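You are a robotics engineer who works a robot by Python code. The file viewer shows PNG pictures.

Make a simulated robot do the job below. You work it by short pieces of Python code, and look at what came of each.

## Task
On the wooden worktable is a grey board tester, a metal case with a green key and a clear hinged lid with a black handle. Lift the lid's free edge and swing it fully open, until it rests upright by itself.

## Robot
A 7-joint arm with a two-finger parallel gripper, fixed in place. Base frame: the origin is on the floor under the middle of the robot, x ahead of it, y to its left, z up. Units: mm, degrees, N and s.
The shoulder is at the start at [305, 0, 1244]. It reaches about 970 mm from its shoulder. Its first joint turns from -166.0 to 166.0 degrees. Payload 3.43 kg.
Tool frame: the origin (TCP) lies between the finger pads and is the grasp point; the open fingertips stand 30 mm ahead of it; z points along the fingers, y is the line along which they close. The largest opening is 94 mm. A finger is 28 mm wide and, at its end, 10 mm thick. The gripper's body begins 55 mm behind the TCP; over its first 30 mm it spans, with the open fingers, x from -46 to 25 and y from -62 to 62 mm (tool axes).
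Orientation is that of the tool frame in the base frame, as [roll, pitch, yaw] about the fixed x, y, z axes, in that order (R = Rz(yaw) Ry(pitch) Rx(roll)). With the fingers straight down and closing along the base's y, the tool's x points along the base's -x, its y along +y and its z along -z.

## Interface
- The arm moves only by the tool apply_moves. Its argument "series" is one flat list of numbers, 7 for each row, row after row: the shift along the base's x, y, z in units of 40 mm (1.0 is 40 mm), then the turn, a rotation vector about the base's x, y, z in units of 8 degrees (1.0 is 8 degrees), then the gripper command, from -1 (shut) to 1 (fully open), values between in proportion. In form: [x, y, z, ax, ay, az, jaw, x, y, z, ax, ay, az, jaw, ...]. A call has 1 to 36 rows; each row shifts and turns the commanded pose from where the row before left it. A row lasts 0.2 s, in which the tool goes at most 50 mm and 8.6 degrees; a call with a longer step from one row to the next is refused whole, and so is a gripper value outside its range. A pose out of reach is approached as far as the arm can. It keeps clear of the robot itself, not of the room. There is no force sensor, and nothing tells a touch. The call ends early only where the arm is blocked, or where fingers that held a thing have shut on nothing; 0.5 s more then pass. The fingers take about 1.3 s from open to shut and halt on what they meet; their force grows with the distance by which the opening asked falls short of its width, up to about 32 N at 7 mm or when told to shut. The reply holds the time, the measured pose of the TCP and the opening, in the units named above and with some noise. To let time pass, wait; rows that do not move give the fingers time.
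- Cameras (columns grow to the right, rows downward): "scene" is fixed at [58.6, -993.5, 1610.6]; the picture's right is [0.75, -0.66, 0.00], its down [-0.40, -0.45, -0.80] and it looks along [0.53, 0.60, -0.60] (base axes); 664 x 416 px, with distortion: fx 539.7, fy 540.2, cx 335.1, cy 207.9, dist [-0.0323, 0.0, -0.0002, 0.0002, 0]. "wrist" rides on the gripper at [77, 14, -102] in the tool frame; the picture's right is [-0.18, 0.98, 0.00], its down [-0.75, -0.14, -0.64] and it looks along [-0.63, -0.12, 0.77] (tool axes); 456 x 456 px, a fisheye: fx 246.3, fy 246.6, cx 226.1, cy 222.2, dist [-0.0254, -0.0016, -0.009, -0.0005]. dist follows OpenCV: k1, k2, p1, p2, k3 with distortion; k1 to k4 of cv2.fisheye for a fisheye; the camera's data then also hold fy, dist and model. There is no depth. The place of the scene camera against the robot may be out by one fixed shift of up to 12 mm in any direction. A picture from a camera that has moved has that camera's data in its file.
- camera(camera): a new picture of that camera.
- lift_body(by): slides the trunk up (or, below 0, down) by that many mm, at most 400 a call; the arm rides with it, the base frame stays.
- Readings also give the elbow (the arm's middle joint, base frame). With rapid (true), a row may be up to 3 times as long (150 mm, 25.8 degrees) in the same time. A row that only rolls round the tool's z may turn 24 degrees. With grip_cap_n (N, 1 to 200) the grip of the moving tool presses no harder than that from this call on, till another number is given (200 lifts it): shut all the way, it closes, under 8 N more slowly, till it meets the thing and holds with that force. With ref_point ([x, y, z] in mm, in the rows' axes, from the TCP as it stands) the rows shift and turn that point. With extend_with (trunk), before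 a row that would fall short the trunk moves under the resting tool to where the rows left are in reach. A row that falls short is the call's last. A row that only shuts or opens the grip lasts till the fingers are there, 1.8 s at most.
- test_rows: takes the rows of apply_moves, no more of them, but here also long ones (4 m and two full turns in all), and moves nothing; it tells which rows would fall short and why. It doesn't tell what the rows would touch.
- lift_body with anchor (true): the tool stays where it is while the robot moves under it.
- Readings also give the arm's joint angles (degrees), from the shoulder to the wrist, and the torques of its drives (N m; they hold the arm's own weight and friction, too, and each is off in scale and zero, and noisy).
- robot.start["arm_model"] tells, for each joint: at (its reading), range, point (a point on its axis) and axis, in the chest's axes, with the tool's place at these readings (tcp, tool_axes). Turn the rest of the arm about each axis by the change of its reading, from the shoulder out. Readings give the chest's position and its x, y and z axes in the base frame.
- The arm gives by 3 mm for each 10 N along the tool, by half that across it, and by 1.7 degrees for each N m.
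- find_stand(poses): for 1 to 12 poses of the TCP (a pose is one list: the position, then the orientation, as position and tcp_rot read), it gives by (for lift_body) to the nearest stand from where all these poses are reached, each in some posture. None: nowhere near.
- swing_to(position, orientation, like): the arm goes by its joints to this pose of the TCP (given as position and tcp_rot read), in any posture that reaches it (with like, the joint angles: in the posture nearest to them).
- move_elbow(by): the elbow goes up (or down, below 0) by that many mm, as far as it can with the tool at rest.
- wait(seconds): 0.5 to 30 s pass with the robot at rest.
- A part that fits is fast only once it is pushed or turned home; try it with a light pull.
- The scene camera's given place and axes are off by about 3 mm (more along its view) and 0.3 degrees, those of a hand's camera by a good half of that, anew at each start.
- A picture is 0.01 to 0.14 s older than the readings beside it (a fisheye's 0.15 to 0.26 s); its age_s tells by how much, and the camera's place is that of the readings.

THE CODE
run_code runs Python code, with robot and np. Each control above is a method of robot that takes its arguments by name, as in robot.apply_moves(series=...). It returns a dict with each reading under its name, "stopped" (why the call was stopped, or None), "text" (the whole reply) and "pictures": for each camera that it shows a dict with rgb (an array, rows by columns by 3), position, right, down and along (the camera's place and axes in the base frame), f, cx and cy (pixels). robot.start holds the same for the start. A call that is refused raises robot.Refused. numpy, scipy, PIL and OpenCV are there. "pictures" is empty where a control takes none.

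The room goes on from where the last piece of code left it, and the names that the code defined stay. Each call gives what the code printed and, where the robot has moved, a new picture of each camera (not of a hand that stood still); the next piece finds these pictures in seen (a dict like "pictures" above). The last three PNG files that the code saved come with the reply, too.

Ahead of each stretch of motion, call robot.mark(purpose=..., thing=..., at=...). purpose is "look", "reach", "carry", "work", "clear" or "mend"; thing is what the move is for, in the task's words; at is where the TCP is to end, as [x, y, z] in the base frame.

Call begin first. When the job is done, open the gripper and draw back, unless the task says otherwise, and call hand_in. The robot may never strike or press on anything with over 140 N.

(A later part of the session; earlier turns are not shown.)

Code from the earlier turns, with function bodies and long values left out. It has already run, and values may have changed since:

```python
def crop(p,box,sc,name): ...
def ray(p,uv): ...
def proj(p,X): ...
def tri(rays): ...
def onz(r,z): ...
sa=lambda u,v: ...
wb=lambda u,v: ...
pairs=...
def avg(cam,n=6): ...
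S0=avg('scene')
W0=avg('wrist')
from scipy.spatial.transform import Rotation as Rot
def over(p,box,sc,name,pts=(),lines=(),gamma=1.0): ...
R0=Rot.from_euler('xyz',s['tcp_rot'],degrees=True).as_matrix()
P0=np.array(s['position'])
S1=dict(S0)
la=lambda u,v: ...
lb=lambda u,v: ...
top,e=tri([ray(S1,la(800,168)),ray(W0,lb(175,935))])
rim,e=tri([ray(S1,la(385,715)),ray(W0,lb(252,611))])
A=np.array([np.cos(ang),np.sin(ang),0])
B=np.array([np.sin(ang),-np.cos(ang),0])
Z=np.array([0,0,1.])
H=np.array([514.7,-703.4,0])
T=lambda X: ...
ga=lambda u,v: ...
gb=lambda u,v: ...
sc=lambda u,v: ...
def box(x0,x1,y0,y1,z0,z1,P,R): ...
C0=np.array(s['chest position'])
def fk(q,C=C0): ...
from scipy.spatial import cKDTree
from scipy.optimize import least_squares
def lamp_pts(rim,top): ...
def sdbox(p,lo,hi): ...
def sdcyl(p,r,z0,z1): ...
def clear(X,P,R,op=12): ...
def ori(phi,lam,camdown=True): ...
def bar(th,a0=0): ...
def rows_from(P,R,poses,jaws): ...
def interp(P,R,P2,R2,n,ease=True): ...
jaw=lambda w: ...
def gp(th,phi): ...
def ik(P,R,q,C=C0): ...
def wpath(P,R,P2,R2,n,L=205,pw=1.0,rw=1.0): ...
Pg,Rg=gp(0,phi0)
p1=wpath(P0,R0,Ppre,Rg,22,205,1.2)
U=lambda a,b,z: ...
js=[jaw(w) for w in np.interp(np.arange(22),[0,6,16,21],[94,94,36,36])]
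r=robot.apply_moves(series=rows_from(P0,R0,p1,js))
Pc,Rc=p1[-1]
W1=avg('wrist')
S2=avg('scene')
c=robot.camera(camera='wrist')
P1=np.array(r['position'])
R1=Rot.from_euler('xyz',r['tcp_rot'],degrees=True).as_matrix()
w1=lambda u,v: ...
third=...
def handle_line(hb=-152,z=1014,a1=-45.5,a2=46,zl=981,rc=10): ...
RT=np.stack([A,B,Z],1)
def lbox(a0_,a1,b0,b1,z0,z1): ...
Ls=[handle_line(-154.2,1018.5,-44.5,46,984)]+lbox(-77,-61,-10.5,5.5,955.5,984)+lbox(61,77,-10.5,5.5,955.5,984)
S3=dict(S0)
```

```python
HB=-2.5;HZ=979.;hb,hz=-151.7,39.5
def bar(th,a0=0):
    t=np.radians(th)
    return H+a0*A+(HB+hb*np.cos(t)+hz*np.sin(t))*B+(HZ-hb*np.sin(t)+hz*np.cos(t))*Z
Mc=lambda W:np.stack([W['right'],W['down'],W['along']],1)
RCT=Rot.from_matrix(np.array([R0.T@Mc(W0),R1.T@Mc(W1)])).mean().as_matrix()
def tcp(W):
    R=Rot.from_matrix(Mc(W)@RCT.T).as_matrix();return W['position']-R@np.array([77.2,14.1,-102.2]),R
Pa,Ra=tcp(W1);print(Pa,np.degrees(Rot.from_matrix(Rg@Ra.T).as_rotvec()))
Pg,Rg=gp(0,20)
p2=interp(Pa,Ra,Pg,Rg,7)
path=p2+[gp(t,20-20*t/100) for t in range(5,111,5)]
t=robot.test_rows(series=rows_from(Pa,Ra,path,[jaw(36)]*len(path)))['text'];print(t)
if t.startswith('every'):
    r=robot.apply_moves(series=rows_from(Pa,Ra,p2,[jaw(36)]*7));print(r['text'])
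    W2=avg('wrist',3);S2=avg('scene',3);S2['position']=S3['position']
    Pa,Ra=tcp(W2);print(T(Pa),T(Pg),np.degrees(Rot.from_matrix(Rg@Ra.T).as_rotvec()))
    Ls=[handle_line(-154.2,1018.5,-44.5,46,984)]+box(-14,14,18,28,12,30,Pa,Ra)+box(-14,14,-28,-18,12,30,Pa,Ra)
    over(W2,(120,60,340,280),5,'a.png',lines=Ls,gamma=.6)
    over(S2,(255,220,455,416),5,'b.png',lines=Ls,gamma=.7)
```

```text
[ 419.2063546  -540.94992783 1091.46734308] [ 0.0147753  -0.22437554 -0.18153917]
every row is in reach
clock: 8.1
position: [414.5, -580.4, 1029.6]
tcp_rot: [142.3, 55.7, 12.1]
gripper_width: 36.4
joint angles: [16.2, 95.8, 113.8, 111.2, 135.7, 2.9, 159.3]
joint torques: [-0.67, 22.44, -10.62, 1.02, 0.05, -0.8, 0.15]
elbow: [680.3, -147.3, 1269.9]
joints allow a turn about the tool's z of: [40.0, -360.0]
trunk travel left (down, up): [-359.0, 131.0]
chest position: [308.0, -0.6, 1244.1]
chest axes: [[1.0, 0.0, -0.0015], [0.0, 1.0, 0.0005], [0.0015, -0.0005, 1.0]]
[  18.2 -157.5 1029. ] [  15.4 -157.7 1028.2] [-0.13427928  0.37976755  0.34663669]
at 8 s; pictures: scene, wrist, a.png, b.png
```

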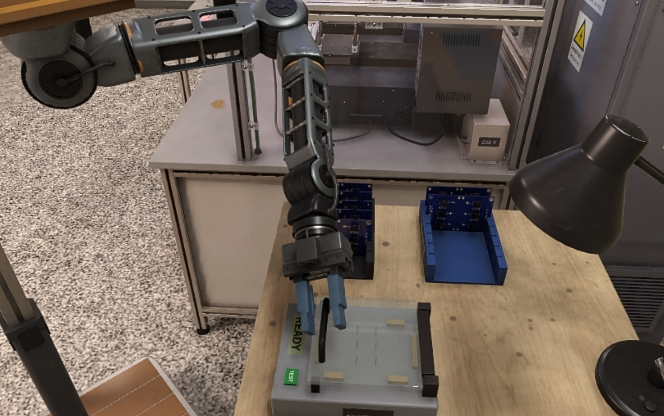

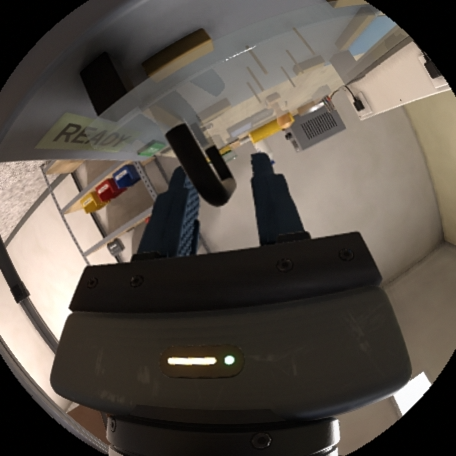

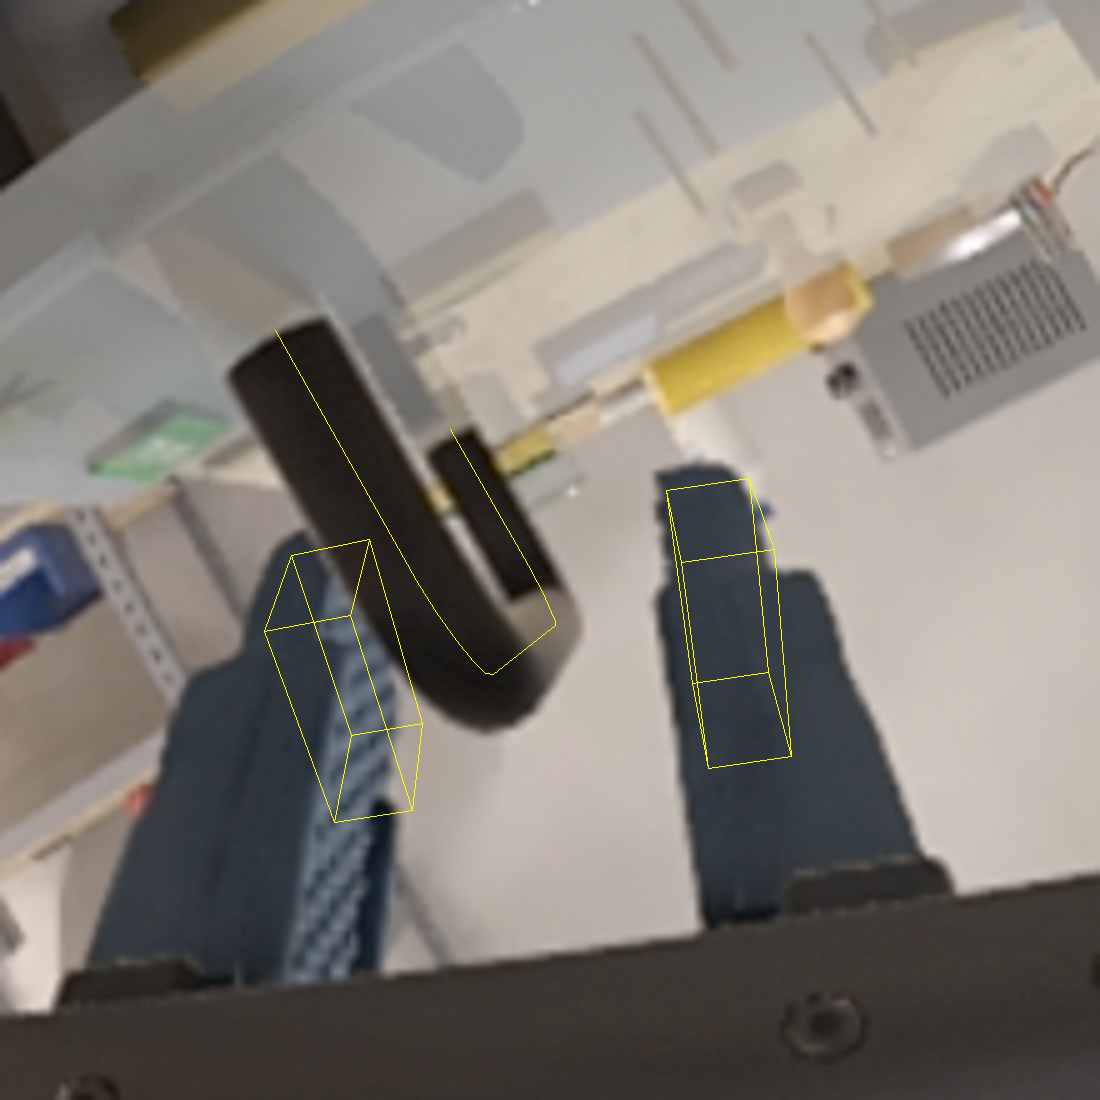

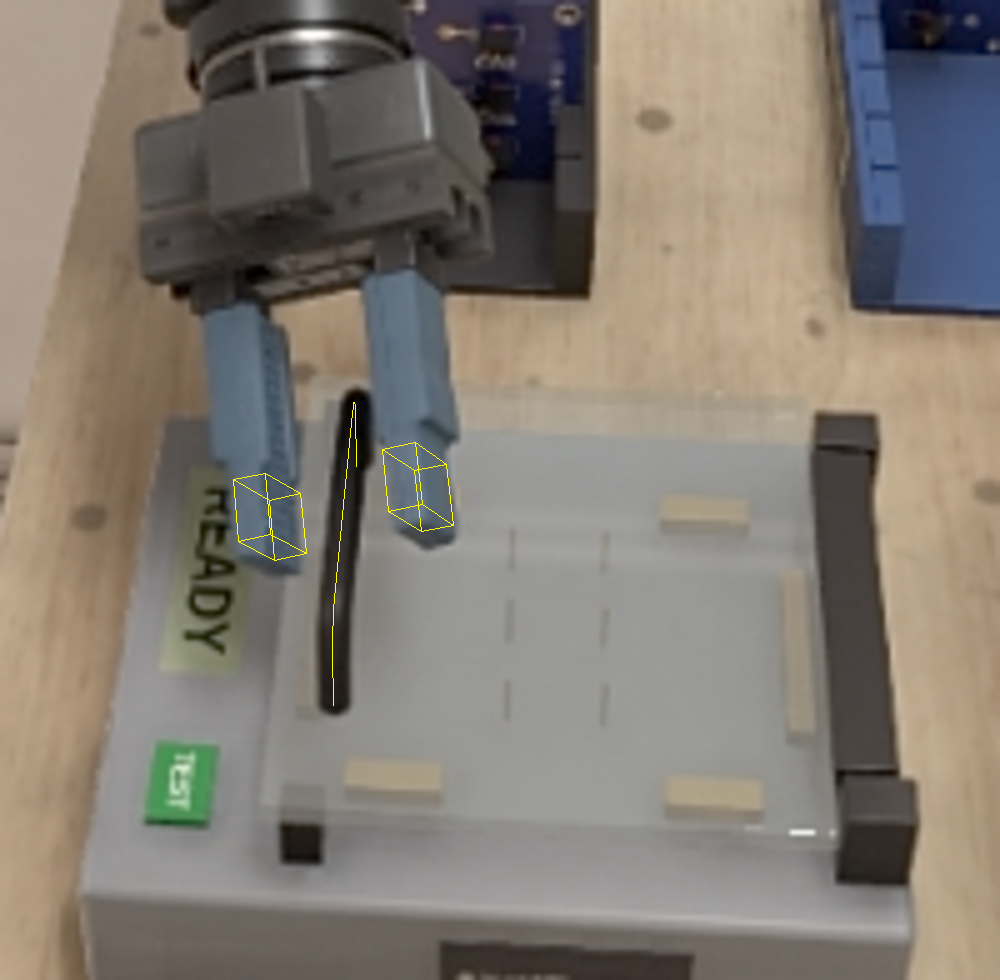

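```python
a0=-7
Pg,Rg=gp(0,20)
Pc=Pa-1.0*A  # mean of readings
ser=rows_from(Pc,Rg,[(Pg,Rg),(Pg,Rg)],[jaw(24),-1])
r=robot.apply_moves(series=ser,grip_cap_n=12);print(r['text'])
Pc,Rc=Pg,Rg
phi=lambda t:20-20*min(t,100)/100
def look(th,sbox=(255,150,560,416)):
    global W2,S2,Pa,Ra
    W2=avg('wrist',3);S2=avg('scene',3);S2['position']=S3['position']
    Pa,Ra=tcp(W2);print(T(Pa),T(Pc),np.degrees(Rot.from_matrix(Rc@Ra.T).as_rotvec()).round(1))
    draw(th,sbox)
def rl(X,th): 
    O=U(0,HB,HZ);return O+Rot.from_rotvec(A*np.radians(th)).apply(np.array(X)-O)
def draw(th,sbox=(255,150,560,416)):
    Ls=[rl(L,th) for L in [handle_line(-154.2,1018.5,-44.5,46,984)]+lbox(-78,78,-174,-10.5,977.5,983.5)]+lbox(-77,-61,-12,7,955.5,984)+lbox(61,77,-12,7,955.5,984)
    over(W2,(80,0,380,280),4,'a.png',lines=Ls,gamma=.6)
    over(S2,sbox,4,'b.png',lines=Ls,gamma=.7)
print(rl(bar(0),50),bar(50))
if 4<r['gripper_width']<13:
    robot.mark(purpose="work",thing="clear hinged lid of the board tester",at=[float(x) for x in gp(100,0)[0].round()])
    ths=[1.5,4.5,9,14,19,24,29,34,38,40]
    p3=[gp(t,phi(t)) for t in ths]
    r=robot.apply_moves(series=rows_from(Pc,Rc,p3,[-1]*len(p3)));print(r['text'])
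    Pc,Rc=p3[-1];look(40)
```

```text
clock: 10.6
position: [412.8, -584.8, 1029.1]
tcp_rot: [141.7, 55.7, 11.9]
gripper_width: 14.3
joint angles: [16.6, 95.4, 113.6, 110.8, 135.9, 3.3, 159.4]
joint torques: [0.66, 20.5, -9.44, 2.98, 0.07, -1.03, 0.02]
elbow: [680.7, -151.7, 1269.9]
joints allow a turn about the tool's z of: [40.0, -360.0]
trunk travel left (down, up): [-359.0, 131.0]
chest position: [308.1, -0.8, 1244.1]
chest axes: [[1.0, 0.0, -0.0015], [0.0, 1.0, 0.0007], [0.0015, -0.0007, 1.0]]
[ 465.12022633 -654.33672485 1120.5990526 ] [ 465.12022633 -654.33672485 1120.5990526 ]
at 11 s; pictures: scene, wrist
```

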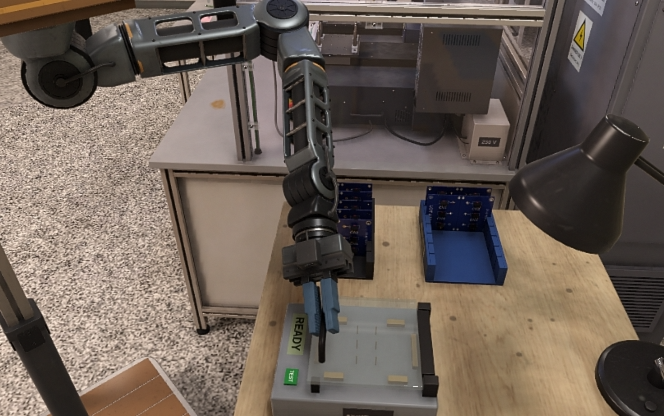

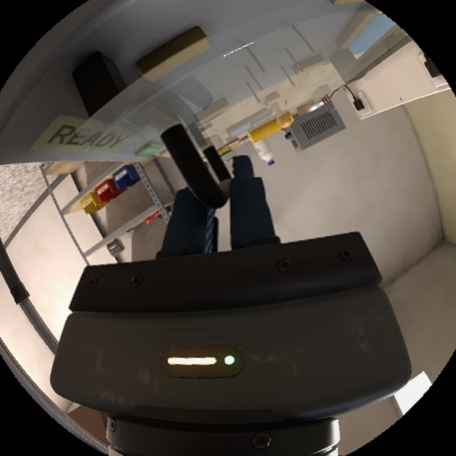

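```python
W2=avg('wrist',4);S2=avg('scene',4);S2['position']=S3['position']
Pa,Ra=tcp(W2);print(T(Pa),T(Pc),T(np.array(r['position'])),np.degrees(Rot.from_matrix(Rc@Ra.T).as_rotvec()).round(1))
over(W2,(150,110,300,270),7,'a.png',gamma=.5)
over(S2,(280,250,370,380),8,'b.png',gamma=.6)
over(seen['wrist'],(150,110,300,270),7,'c.png',gamma=.5)
```

```text
[  12.2 -156.6 1027.6] [  12.4 -157.7 1028.2] [  12.6 -155.9 1029.1] [0.2 0.5 0.5]
at 11 s; pictures: a.png, b.png, c.png
```

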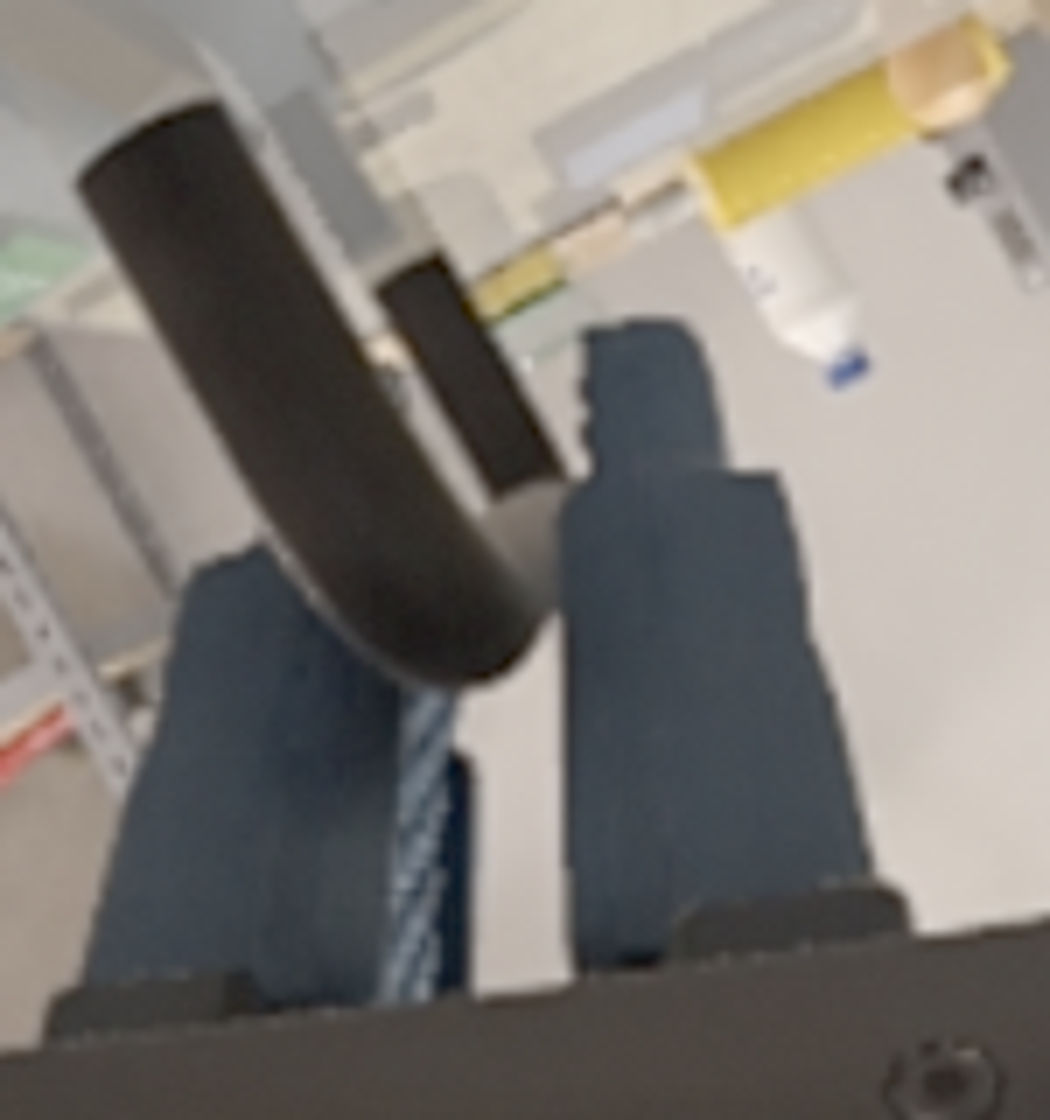

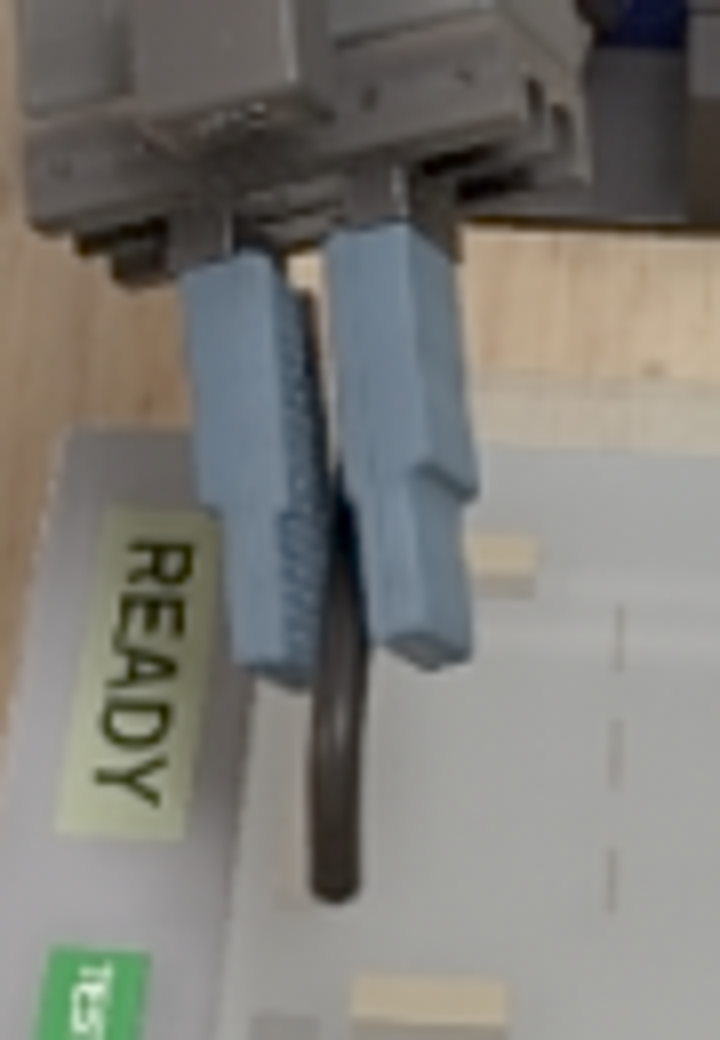

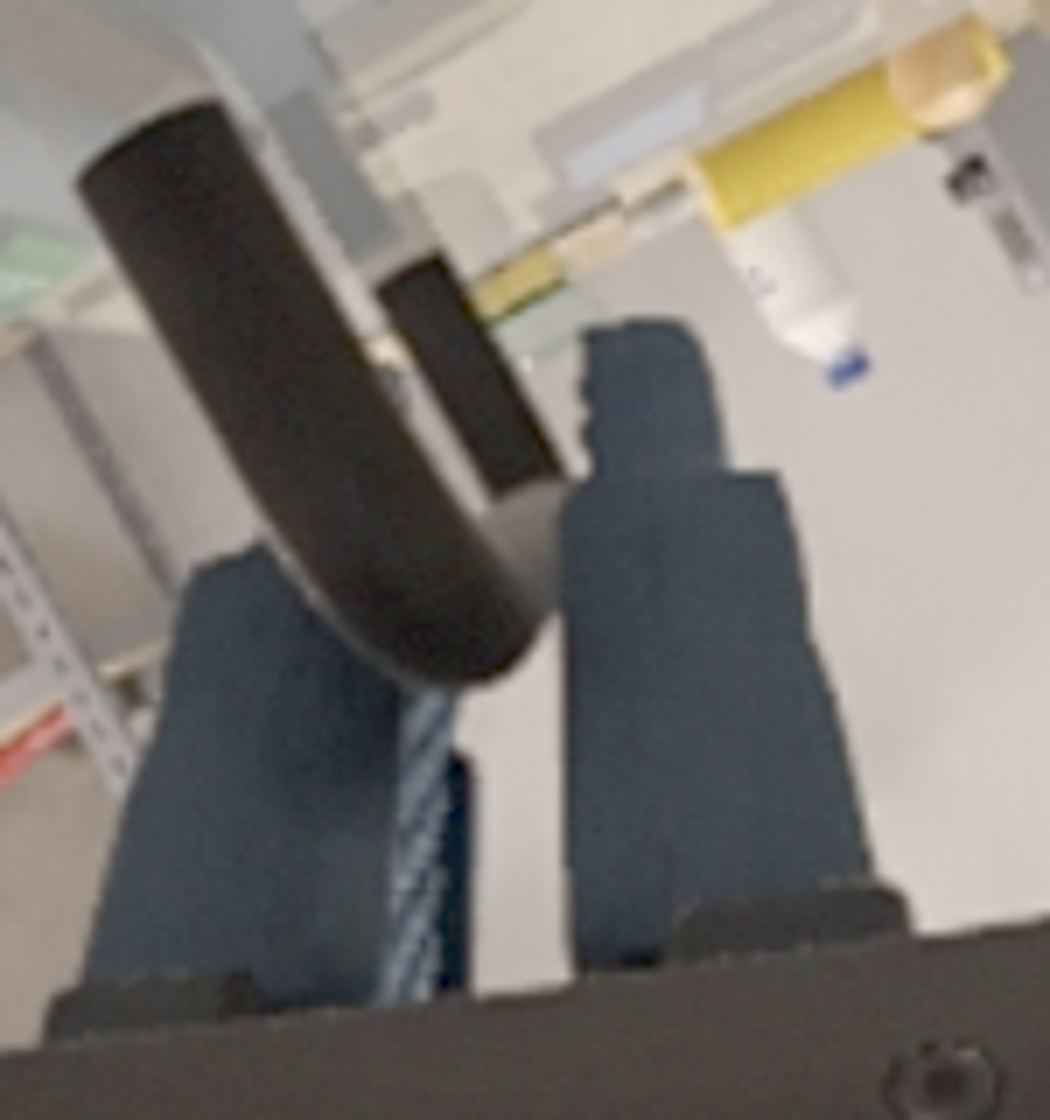

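```python
ps=[la(*p) for p in[(90,530),(110,590),(160,662),(250,752),(360,830),(480,892),(560,917),(630,924),(685,908)]]
pw=[lb(*p) for p in[(76,508),(120,552),(185,592),(260,635),(340,675),(400,702),(430,713),(390,675),(310,622),(230,577),(150,537)]]
def circ(x,n=400):
    c=x[:3];ax=x[3:6]-c;ax/=np.linalg.norm(ax);e1=np.cross(ax,A);e1/=np.linalg.norm(e1);e2=np.cross(ax,e1);t=np.linspace(0,2*np.pi,n)[:,None]
    return c+x[6]*(np.cos(t)*e1+np.sin(t)*e2)
def f(x):
    Cc=circ(x,3000);o=[]
    for cam,pp in((S3,ps),(W0,pw)):
        o+=list(cKDTree(proj(cam,Cc)).query(pp)[0])
    o+=list(proj(S3,x[3:6])[0]-la(800,168))+list(proj(W0,x[3:6])[0]-lb(175,935))
    return o
o=least_squares(f,np.r_[rim,top,68],diff_step=1e-4);x=o.x;print(T(x[:3]),T(x[3:6]),x[6],np.round(o.fun,1))
rim,top=x[:3],x[3:6];LP=lamp_pts(rim,top)
over(S3,(494,100,664,270),5,'a.png',lines=[circ(x)],gamma=.6)
# gripper model overlay
Ls=box(-25,26,-47,47,-104,-54,Pa,Ra)+box(-46,-25,-16,16,-100,-66,Pa,Ra)
over(S2,(260,170,380,350),6,'b.png',lines=Ls,gamma=.6)
over(W2,(0,200,456,456),3,'c.png',lines=[np.linspace(Pa+Ra@np.array([xx,-47,zz]),Pa+Ra@np.array([xx,47,zz]),20) for xx,zz in((25,-54),(25,-74),(20,-54))],gamma=.5)
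# lid corner
w1a=lambda u,v:(120+u/8-.5,v/8-.5)
print(T(onz(ray(W1,w1a(98,186)),983.5)),T(onz(ray(S3,sa(372,118)),983.5)))
```

```text
[   2.1  133.  1224.4] [   3.1  176.9 1339.7] 67.93512048414033 [ 0.5  0.1  0.4  0.4  0.5  0.4  0.4  0.2  0.3  1.1  0.2  0.6  0.6  0.4
  0.   0.4  0.4  0.6  0.8  0.6 -0.1  0.7  0.8  1.8]
[  78.7 -172.2  983.5] [  83.1 -171.6  983.5]
at 11 s; pictures: a.png, b.png, c.png
```

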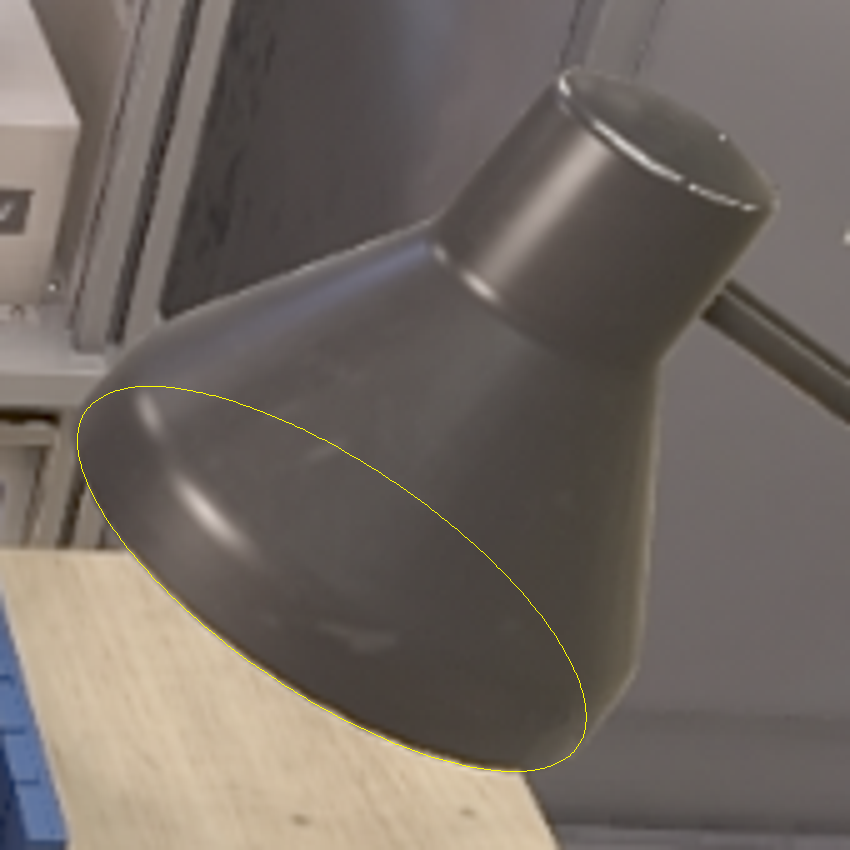

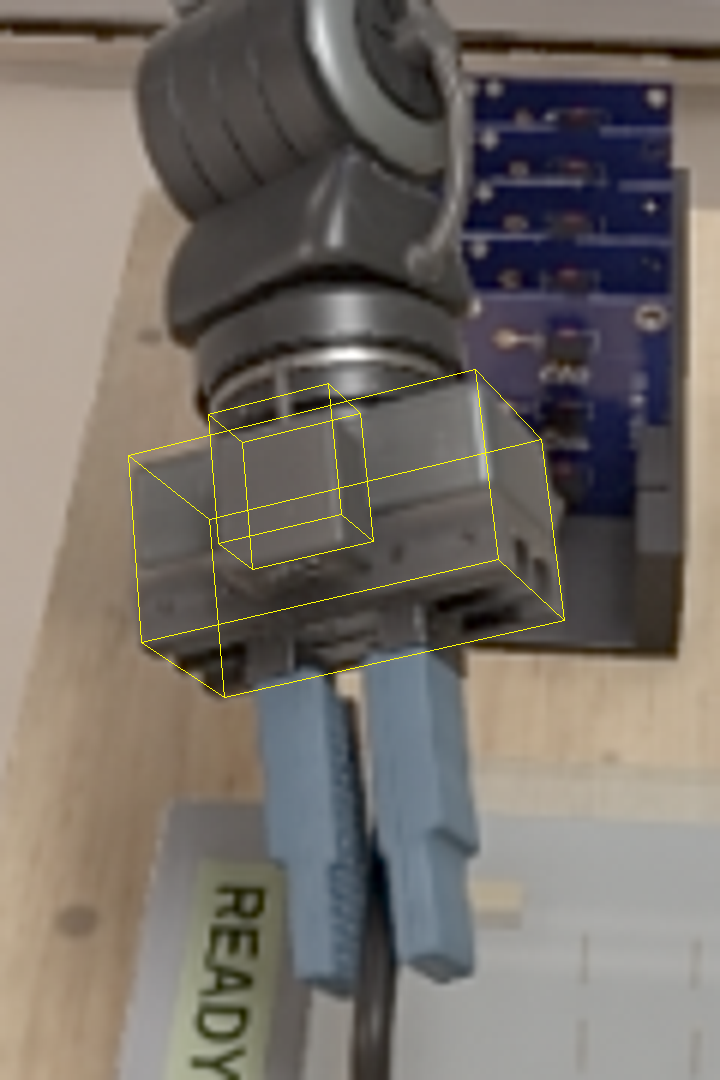

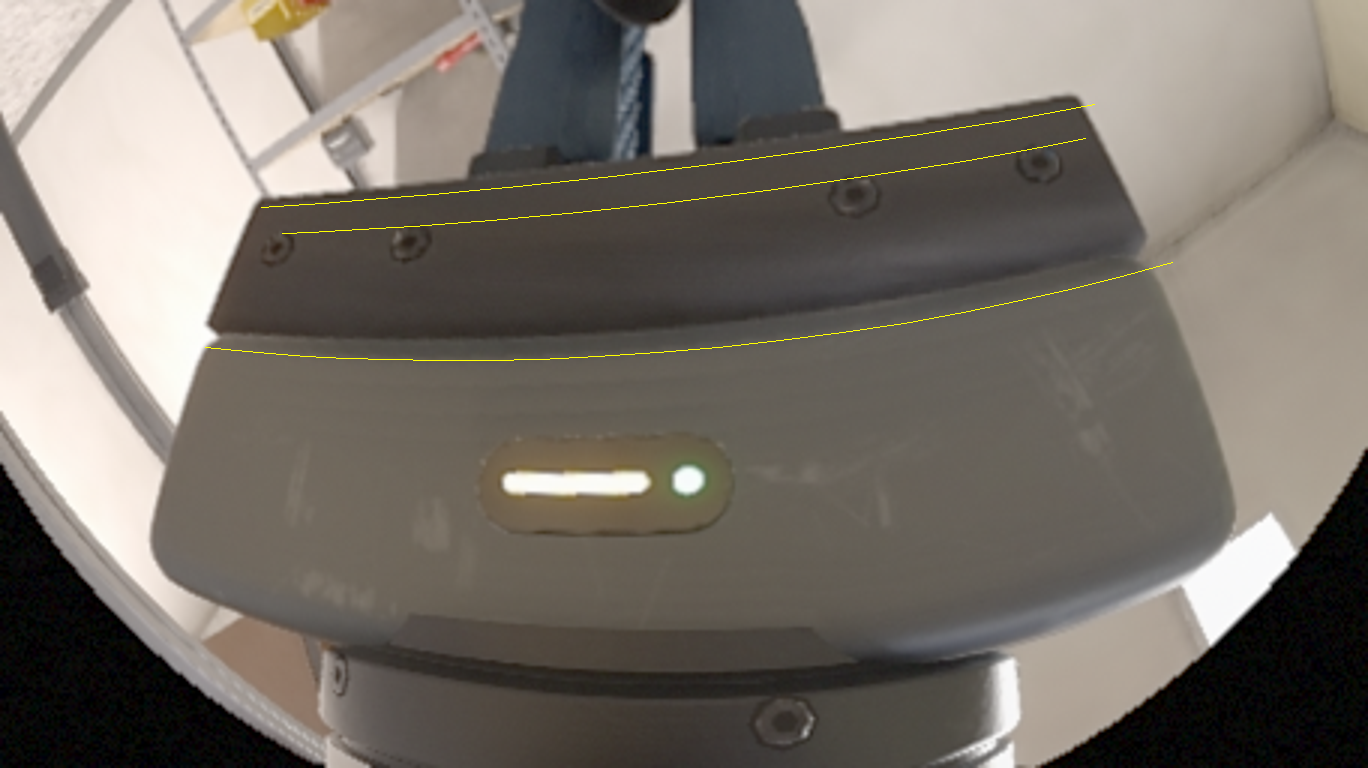

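```python
def clear(X,P,R,op=12):
    p=(X-P)@R;pa=p.copy();pa[:,1]=abs(pa[:,1])
    o=dict(body=sdbox(p,(-25,-47,-104),(26,47,-53.5)).min(),bul=sdbox(p,(-46,-17,-100),(-25,17,-62)).min(),fl=sdcyl(p,35,-140,-105).min(),wr=sdcyl(p,50,-260,-145).min(),cam=sdbox(p,(25,-8,-145),(112,36,-92)).min(),
      fing=min(sdbox(pa,(-14,op/2,12),(14,op/2+12,32)).min(),sdbox(pa,(-15,op/2,-55),(15,op/2+17,12)).min()))
    return {k:round(float(v)) for k,v in o.items()}
mn=lambda d:min(d.items(),key=lambda kv:kv[1])
LID=np.array([U(a,b,z) for a in np.linspace(-80,80,81) for b in np.linspace(-173,-13,81) for z in(977.5,983.5)])
CP=np.array([9.9,0,3.3]);ac=14.1
def gq(th,ph,lam,cp=CP,a=None):
    R=ori(ph,lam);return bar(th,ac if a is None else a)-R@cp,R
print(T(gq(0,20,62)[0]),T(Pc))
for th in(95,100,105,110):
  for ph in(10,0,-8,-15):
    print(th,ph,end=': ')
    for lam in(35,40,45,50,55):
        P,R=gq(th,ph,lam);print(lam,mn(clear(rl(LID,th),P,R))[1],mn(clear(LP,P,R)),round(np.linalg.norm(P-205*R[:,2]-C0)),end=' | ')
    print()
```

```text
[  12.4 -157.7 1028.2] [  12.4 -157.7 1028.2]
95 10: 35 6 ('body', 6) 702 | 40 4 ('body', 10) 698 | 45 0 ('body', 16) 695 | 50 -3 ('body', 22) 693 | 55 -6 ('body', 28) 692 | 
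95 0: 35 10 ('body', 5) 731 | 40 10 ('body', 8) 726 | 45 6 ('body', 10) 721 | 50 2 ('body', 17) 717 | 55 -2 ('body', 25) 714 | 
95 -8: 35 12 ('fl', -1) 754 | 40 12 ('bul', 6) 748 | 45 12 ('bul', 7) 742 | 50 7 ('bul', 11) 736 | 55 2 ('bul', 18) 731 | 
95 -15: 35 11 ('fl', -9) 774 | 40 11 ('fl', 0) 767 | 45 11 ('bul', 8) 759 | 50 11 ('bul', 11) 752 | 55 7 ('bul', 15) 746 | 
100 10: 35 3 ('body', 8) 714 | 40 2 ('body', 7) 710 | 45 -2 ('body', 12) 707 | 50 -5 ('body', 18) 705 | 55 -9 ('body', 25) 705 | 
100 0: 35 8 ('fl', 2) 743 | 40 8 ('body', 8) 738 | 45 3 ('bul', 10) 733 | 50 -1 ('bul', 14) 729 | 55 -4 ('bul', 20) 726 | 
100 -8: 35 11 ('fl', -8) 766 | 40 11 ('fl', 1) 760 | 45 9 ('bul', 8) 754 | 50 4 ('bul', 11) 748 | 55 -1 ('bul', 15) 743 | 
100 -15: 35 11 ('fl', -15) 786 | 40 11 ('fl', -5) 778 | 45 11 ('fl', 5) 771 | 50 8 ('bul', 12) 765 | 55 4 ('bul', 14) 758 | 
105 10: 35 1 ('body', 7) 725 | 40 0 ('body', 10) 721 | 45 -4 ('body', 12) 719 | 50 -7 ('body', 17) 717 | 55 -10 ('body', 24) 716 | 
105 0: 35 6 ('fl', -4) 754 | 40 4 ('fl', 5) 749 | 45 0 ('bul', 12) 745 | 50 -3 ('bul', 14) 741 | 55 -6 ('bul', 18) 738 | 
105 -8: 35 9 ('fl', -13) 777 | 40 9 ('fl', -3) 771 | 45 5 ('fl', 7) 765 | 50 1 ('bul', 14) 760 | 55 -3 ('bul', 16) 755 | 
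105 -15: 35 12 ('fl', -14) 797 | 40 12 ('fl', -7) 790 | 45 10 ('fl', 3) 783 | 50 5 ('bul', 12) 776 | 55 1 ('bul', 17) 770 | 
110 10: 35 -2 ('fl', 5) 735 | 40 -2 ('body', 11) 732 | 45 -5 ('body', 16) 730 | 50 -8 ('body', 19) 728 | 55 -12 ('body', 26) 728 | 
110 0: 35 3 ('fl', -8) 764 | 40 2 ('fl', 2) 760 | 45 -2 ('fl', 12) 755 | 50 -5 ('bul', 18) 752 | 55 -9 ('bul', 21) 749 | 
110 -8: 35 7 ('fl', -10) 788 | 40 6 ('fl', -4) 782 | 45 2 ('fl', 6) 776 | 50 -2 ('bul', 15) 771 | 55 -5 ('bul', 19) 766 | 
110 -15: 35 10 ('fl', -10) 808 | 40 10 ('fl', -8) 801 | 45 6 ('fl', 3) 794 | 50 2 ('fl', 14) 787 | 55 -2 ('bul', 19) 781 |
at 11 s; pictures: none, as the robot has not moved
```

```python
HL=np.array(handle_line(-154.2,1018.5,-44.5,46,984));HL=np.concatenate([np.linspace(HL[i],HL[i+1],20) for i in range(len(HL)-1)])
LEG=HL[HL[:,2]<1013]
def depth(th,P,R,ph):
    u=-np.sin(np.radians(ph))*B+np.cos(np.radians(ph))*Z
    return (bar(th)-(P+R@np.array([14,0,30])))@u
for th,ph in((100,-5),(105,-7),(110,-7)):
  for lam in(55,58,62):
    for xl,zl in((23,-8),(23,-11),(23,-6)):
        P,R=gq(th,ph,lam,np.array([xl,0,zl]),46)
        c=clear(rl(LID,th),P,R,15)
        print(th,ph,lam,xl,zl,'lid',c['body'],c['fing'],c['cam'],'leg',clear(rl(LEG,th),P,R,15)['fing']-4.6,'lamp',mn(clear(LP,P,R)),'depth',round(depth(th,P,R,ph),1),round(np.linalg.norm(P-205*R[:,2]-C0)))
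print(Rc.T@(bar(0,46)-Pc))
```

```text
100 -5 55 23 -8 lid 5 9 50 leg 1.4000000000000004 lamp ('bul', 21) depth 14.4 734
100 -5 55 23 -11 lid 2 9 48 leg 1.4000000000000004 lamp ('bul', 21) depth 16.1 734
100 -5 55 23 -6 lid 7 9 52 leg 1.4000000000000004 lamp ('bul', 21) depth 13.3 734
100 -5 58 23 -8 lid 5 9 50 leg 1.4000000000000004 lamp ('bul', 24) depth 12.5 732
100 -5 58 23 -11 lid 2 9 48 leg 1.4000000000000004 lamp ('bul', 24) depth 14.1 732
100 -5 58 23 -6 lid 7 9 52 leg 1.4000000000000004 lamp ('bul', 24) depth 11.4 731
100 -5 62 23 -8 lid 5 9 51 leg 1.4000000000000004 lamp ('bul', 29) depth 9.9 729
100 -5 62 23 -11 lid 2 9 48 leg 1.4000000000000004 lamp ('bul', 29) depth 11.3 730
100 -5 62 23 -6 lid 7 9 53 leg 1.4000000000000004 lamp ('bul', 29) depth 9.0 729
105 -7 55 23 -8 lid 4 8 49 leg 0.40000000000000036 lamp ('bul', 17) depth 14.4 750
105 -7 55 23 -11 lid 1 8 46 leg 0.40000000000000036 lamp ('bul', 17) depth 16.1 750
105 -7 55 23 -6 lid 6 8 51 leg 0.40000000000000036 lamp ('bul', 17) depth 13.3 750
105 -7 58 23 -8 lid 4 8 49 leg 0.40000000000000036 lamp ('bul', 22) depth 12.5 748
105 -7 58 23 -11 lid 1 8 47 leg 0.40000000000000036 lamp ('bul', 22) depth 14.1 748
105 -7 58 23 -6 lid 6 8 51 leg 0.40000000000000036 lamp ('bul', 22) depth 11.4 748
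105 -7 62 23 -8 lid 4 8 50 leg 0.40000000000000036 lamp ('bul', 27) depth 9.9 745
105 -7 62 23 -11 lid 1 8 47 leg 0.40000000000000036 lamp ('bul', 27) depth 11.3 745
105 -7 62 23 -6 lid 6 8 51 leg 0.40000000000000036 lamp ('bul', 27) depth 9.0 745
110 -7 55 23 -8 lid 2 5 47 leg -1.5999999999999996 lamp ('bul', 18) depth 14.4 761
110 -7 55 23 -11 lid -1 5 44 leg -1.5999999999999996 lamp ('bul', 18) depth 16.1 762
110 -7 55 23 -6 lid 4 5 49 leg -1.5999999999999996 lamp ('bul', 18) depth 13.3 761
110 -7 58 23 -8 lid 2 5 47 leg -1.5999999999999996 lamp ('bul', 22) depth 12.5 759
110 -7 58 23 -11 lid -1 5 45 leg -1.5999999999999996 lamp ('bul', 22) depth 14.1 760
110 -7 58 23 -6 lid 4 5 49 leg -1.5999999999999996 lamp ('bul', 22) depth 11.4 759
110 -7 62 23 -8 lid 3 5 48 leg -1.5999999999999996 lamp ('bul', 28) depth 9.9 757
110 -7 62 23 -11 lid 0 5 45 leg -1.5999999999999996 lamp ('bul', 28) depth 11.3 757
110 -7 62 23 -6 lid 5 5 50 leg -1.5999999999999996 lamp ('bul', 28) depth 9.0 756
[ 2.48819928e+01  1.32609078e-13 -2.47962224e+01]
at 11 s; pictures: none, as the robot has not moved
```

```python
def plan(th):
    ph=np.interp(th,[0,100,110],[20,-6,-7])
    w=np.clip((th-47)/(86-47),0,1);w=.5*w+.5*(3*w*w-2*w**3)
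    lam=62+(55-62)*w
    cp=np.array([24.88,0,-24.8])*(1-w)+np.array([24,0,-8])*w
    return gq(th,ph,lam,cp,46)
for th in range(0,106,7):
    P,R=plan(th);c=clear(rl(LID,th),P,R,15)
    print(th,T(P),'lid',c['body'],c['fing'],c['cam'],'leg',clear(rl(LEG,th),P,R,13)['fing']-5,'lamp',mn(clear(LP,P,R)))
path=[plan(t) for t in range(4,109,4)]
t=robot.test_rows(series=rows_from(Pc,Rc,path,[-1]*len(path)))['text'];print(t)
if t.startswith('every'):
    robot.mark(purpose="work",thing="clear hinged lid of the board tester",at=[float(x) for x in plan(102)[0].round()])
    ths=[1.5,4.5,9,14,19,24,29,34,39,43,45]
    p3=[plan(t) for t in ths]
    r=robot.apply_moves(series=rows_from(Pc,Rc,p3,[-1]*len(p3)));print(r['text'])
    Pc,Rc=p3[-1];look(45)
```

```text
0 [  12.4 -157.7 1028.2] lid 39 12 53 leg 10 lamp ('body', 257)
7 [  12.4 -151.5 1046.5] lid 36 11 52 leg 9 lamp ('body', 240)
14 [  12.4 -143.  1063.9] lid 33 10 52 leg 9 lamp ('body', 222)
21 [  12.4 -132.6 1080.2] lid 30 10 52 leg 9 lamp ('body', 203)
28 [  12.4 -120.2 1095.2] lid 27 9 52 leg 8 lamp ('body', 184)
35 [  12.4 -106.1 1108.5] lid 23 9 51 leg 8 lamp ('body', 165)
42 [  12.4  -90.4 1120.1] lid 20 9 51 leg 8 lamp ('body', 145)
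49 [  12.8  -73.5 1129.7] lid 17 9 50 leg 7 lamp ('body', 125)
56 [  15.   -55.6 1137.7] lid 15 10 52 leg 7 lamp ('body', 105)
63 [  17.8  -36.9 1143.8] lid 13 10 53 leg 6 lamp ('body', 86)
70 [  20.7  -17.7 1147.9] lid 12 10 55 leg 5 lamp ('body', 68)
77 [  23.4    1.9 1149.6] lid 12 10 56 leg 5 lamp ('body', 52)
84 [  25.3   21.4 1148.9] lid 11 10 56 leg 4 lamp ('body', 39)
91 [  25.7   40.6 1145. ] lid 9 10 54 leg 4 lamp ('body', 31)
98 [  25.7   59.2 1138.7] lid 6 10 52 leg 3 lamp ('bul', 21)
105 [  25.7   76.6 1130.3] lid 4 7 49 leg 1 lamp ('bul', 17)
every row is in reach
clock: 13.6
position: [463.2, -634.8, 1126.3]
tcp_rot: [162.3, 61.2, 29.4]
gripper_width: 14.4
joint angles: [26.7, 117.7, 126.4, 96.0, 139.7, -23.8, 124.2]
joint torques: [-1.94, 23.79, -6.43, -4.5, -0.15, 0.89, 0.21]
elbow: [622.0, -194.1, 1411.5]
joints allow a turn about the tool's z of: [60.0, -10.0]
trunk travel left (down, up): [-359.0, 131.0]
chest position: [306.2, -0.7, 1243.3]
chest axes: [[1.0, 0.0, -0.0013], [0.0, 1.0, 0.0003], [0.0013, -0.0003, 1.0]]
[  11.2  -84.5 1127.1] [  12.4  -83.3 1124.4] [0.3 0.  0.2]
at 14 s; pictures: scene, wrist, a.png, b.png
```

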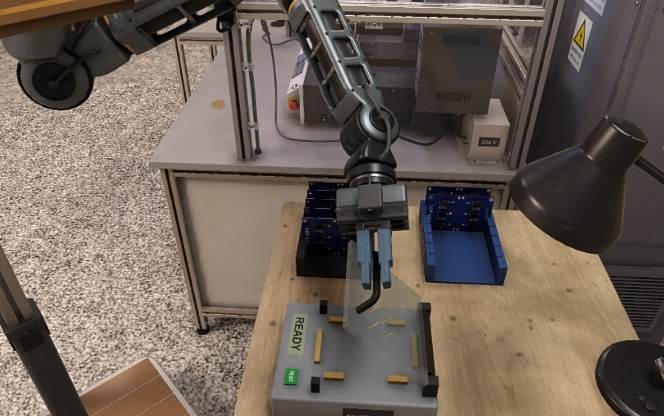

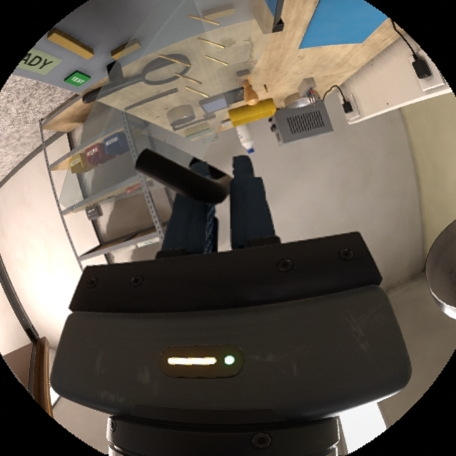

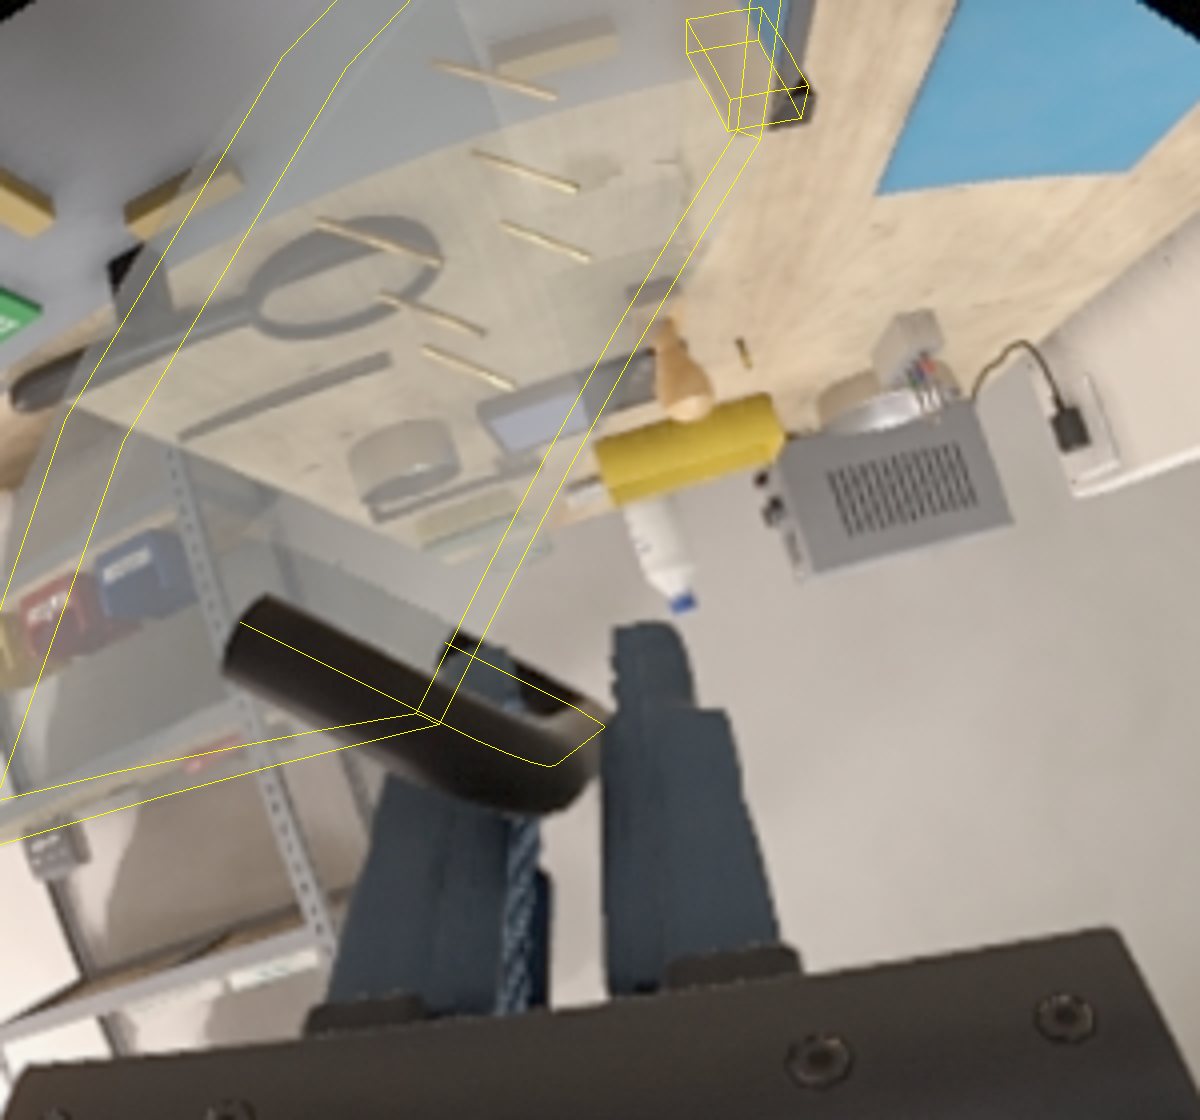

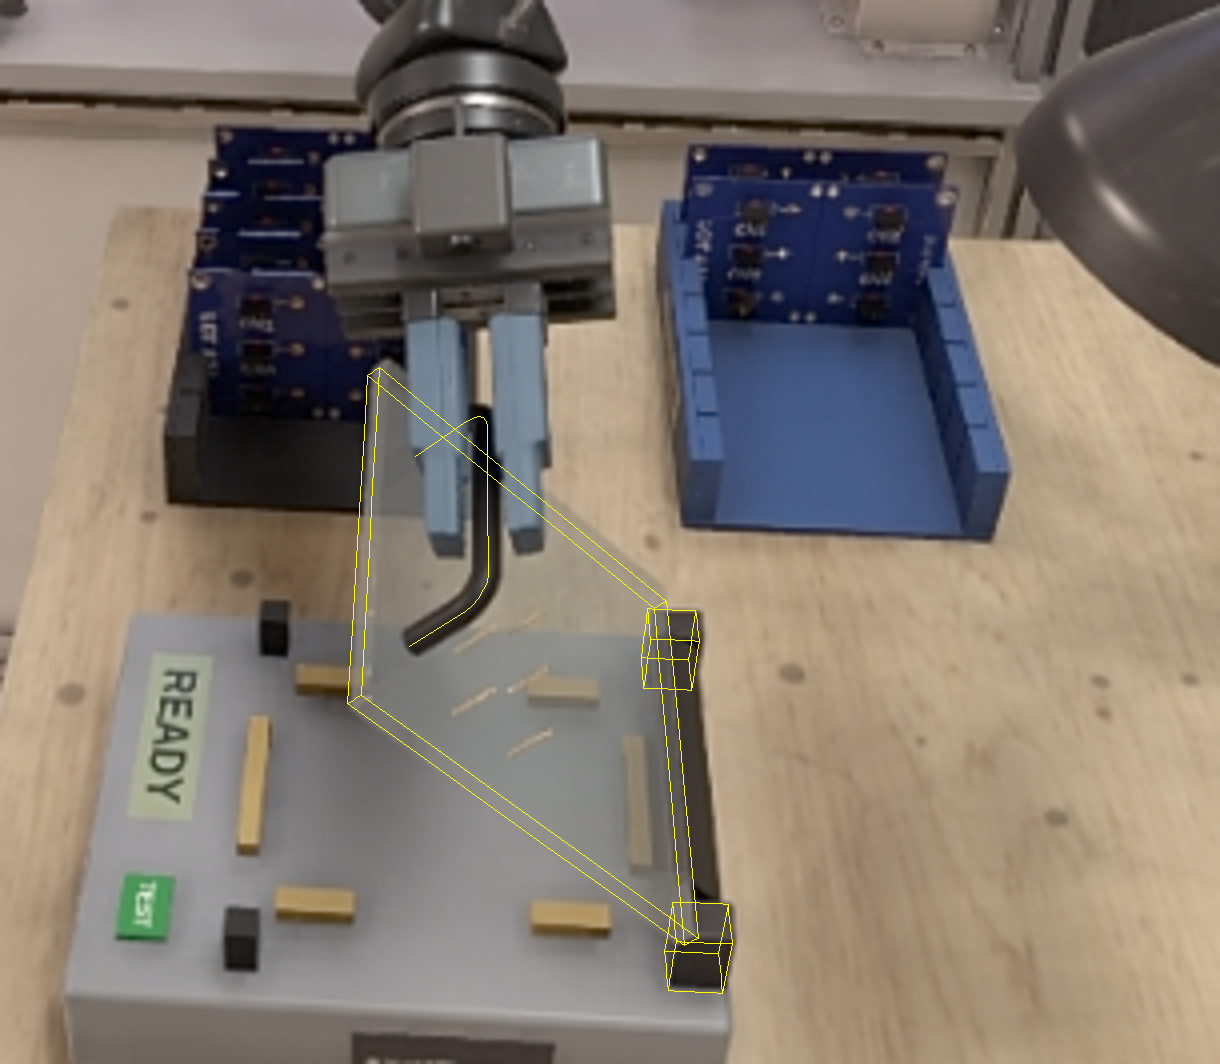

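```python
ths=[45.5,47,50,54,58.5,63,67.5,72,76.5,81,85,88,90]
p4=[plan(t) for t in ths]
path=p4+[plan(t) for t in(94,98,102,106)]
t=robot.test_rows(series=rows_from(Pc,Rc,path,[jaw(18)]*len(path)))['text'];print(t)
if t.startswith('every'):
    r=robot.apply_moves(series=rows_from(Pc,Rc,[(Pc,Rc)]+p4,[jaw(18)]*(len(p4)+1)));print(r['text'])
    Pc,Rc=p4[-1];look(90,(290,90,600,416))
```

```text
every row is in reach
clock: 17.7
position: [558.4, -712.2, 1145.3]
tcp_rot: [-174.8, 54.9, 49.4]
gripper_width: 18.1
joint angles: [41.1, 112.9, 140.3, 57.0, 157.3, -53.7, 90.1]
joint torques: [-0.15, 30.45, -6.13, -5.56, -0.7, -0.09, 0.01]
elbow: [574.9, -269.0, 1372.2]
joints allow a turn about the tool's z of: [80.0, -260.0]
trunk travel left (down, up): [-359.0, 131.0]
chest position: [306.8, -1.6, 1242.7]
chest axes: [[1.0, 0.0, -0.0015], [0.0, 1.0, 0.0009], [0.0015, -0.0009, 1.0]]
[  25.4   38.2 1145.6] [  25.7   37.9 1145.7] [0.3 0.2 0.2]
at 18 s; pictures: scene, wrist, a.png, b.png
```

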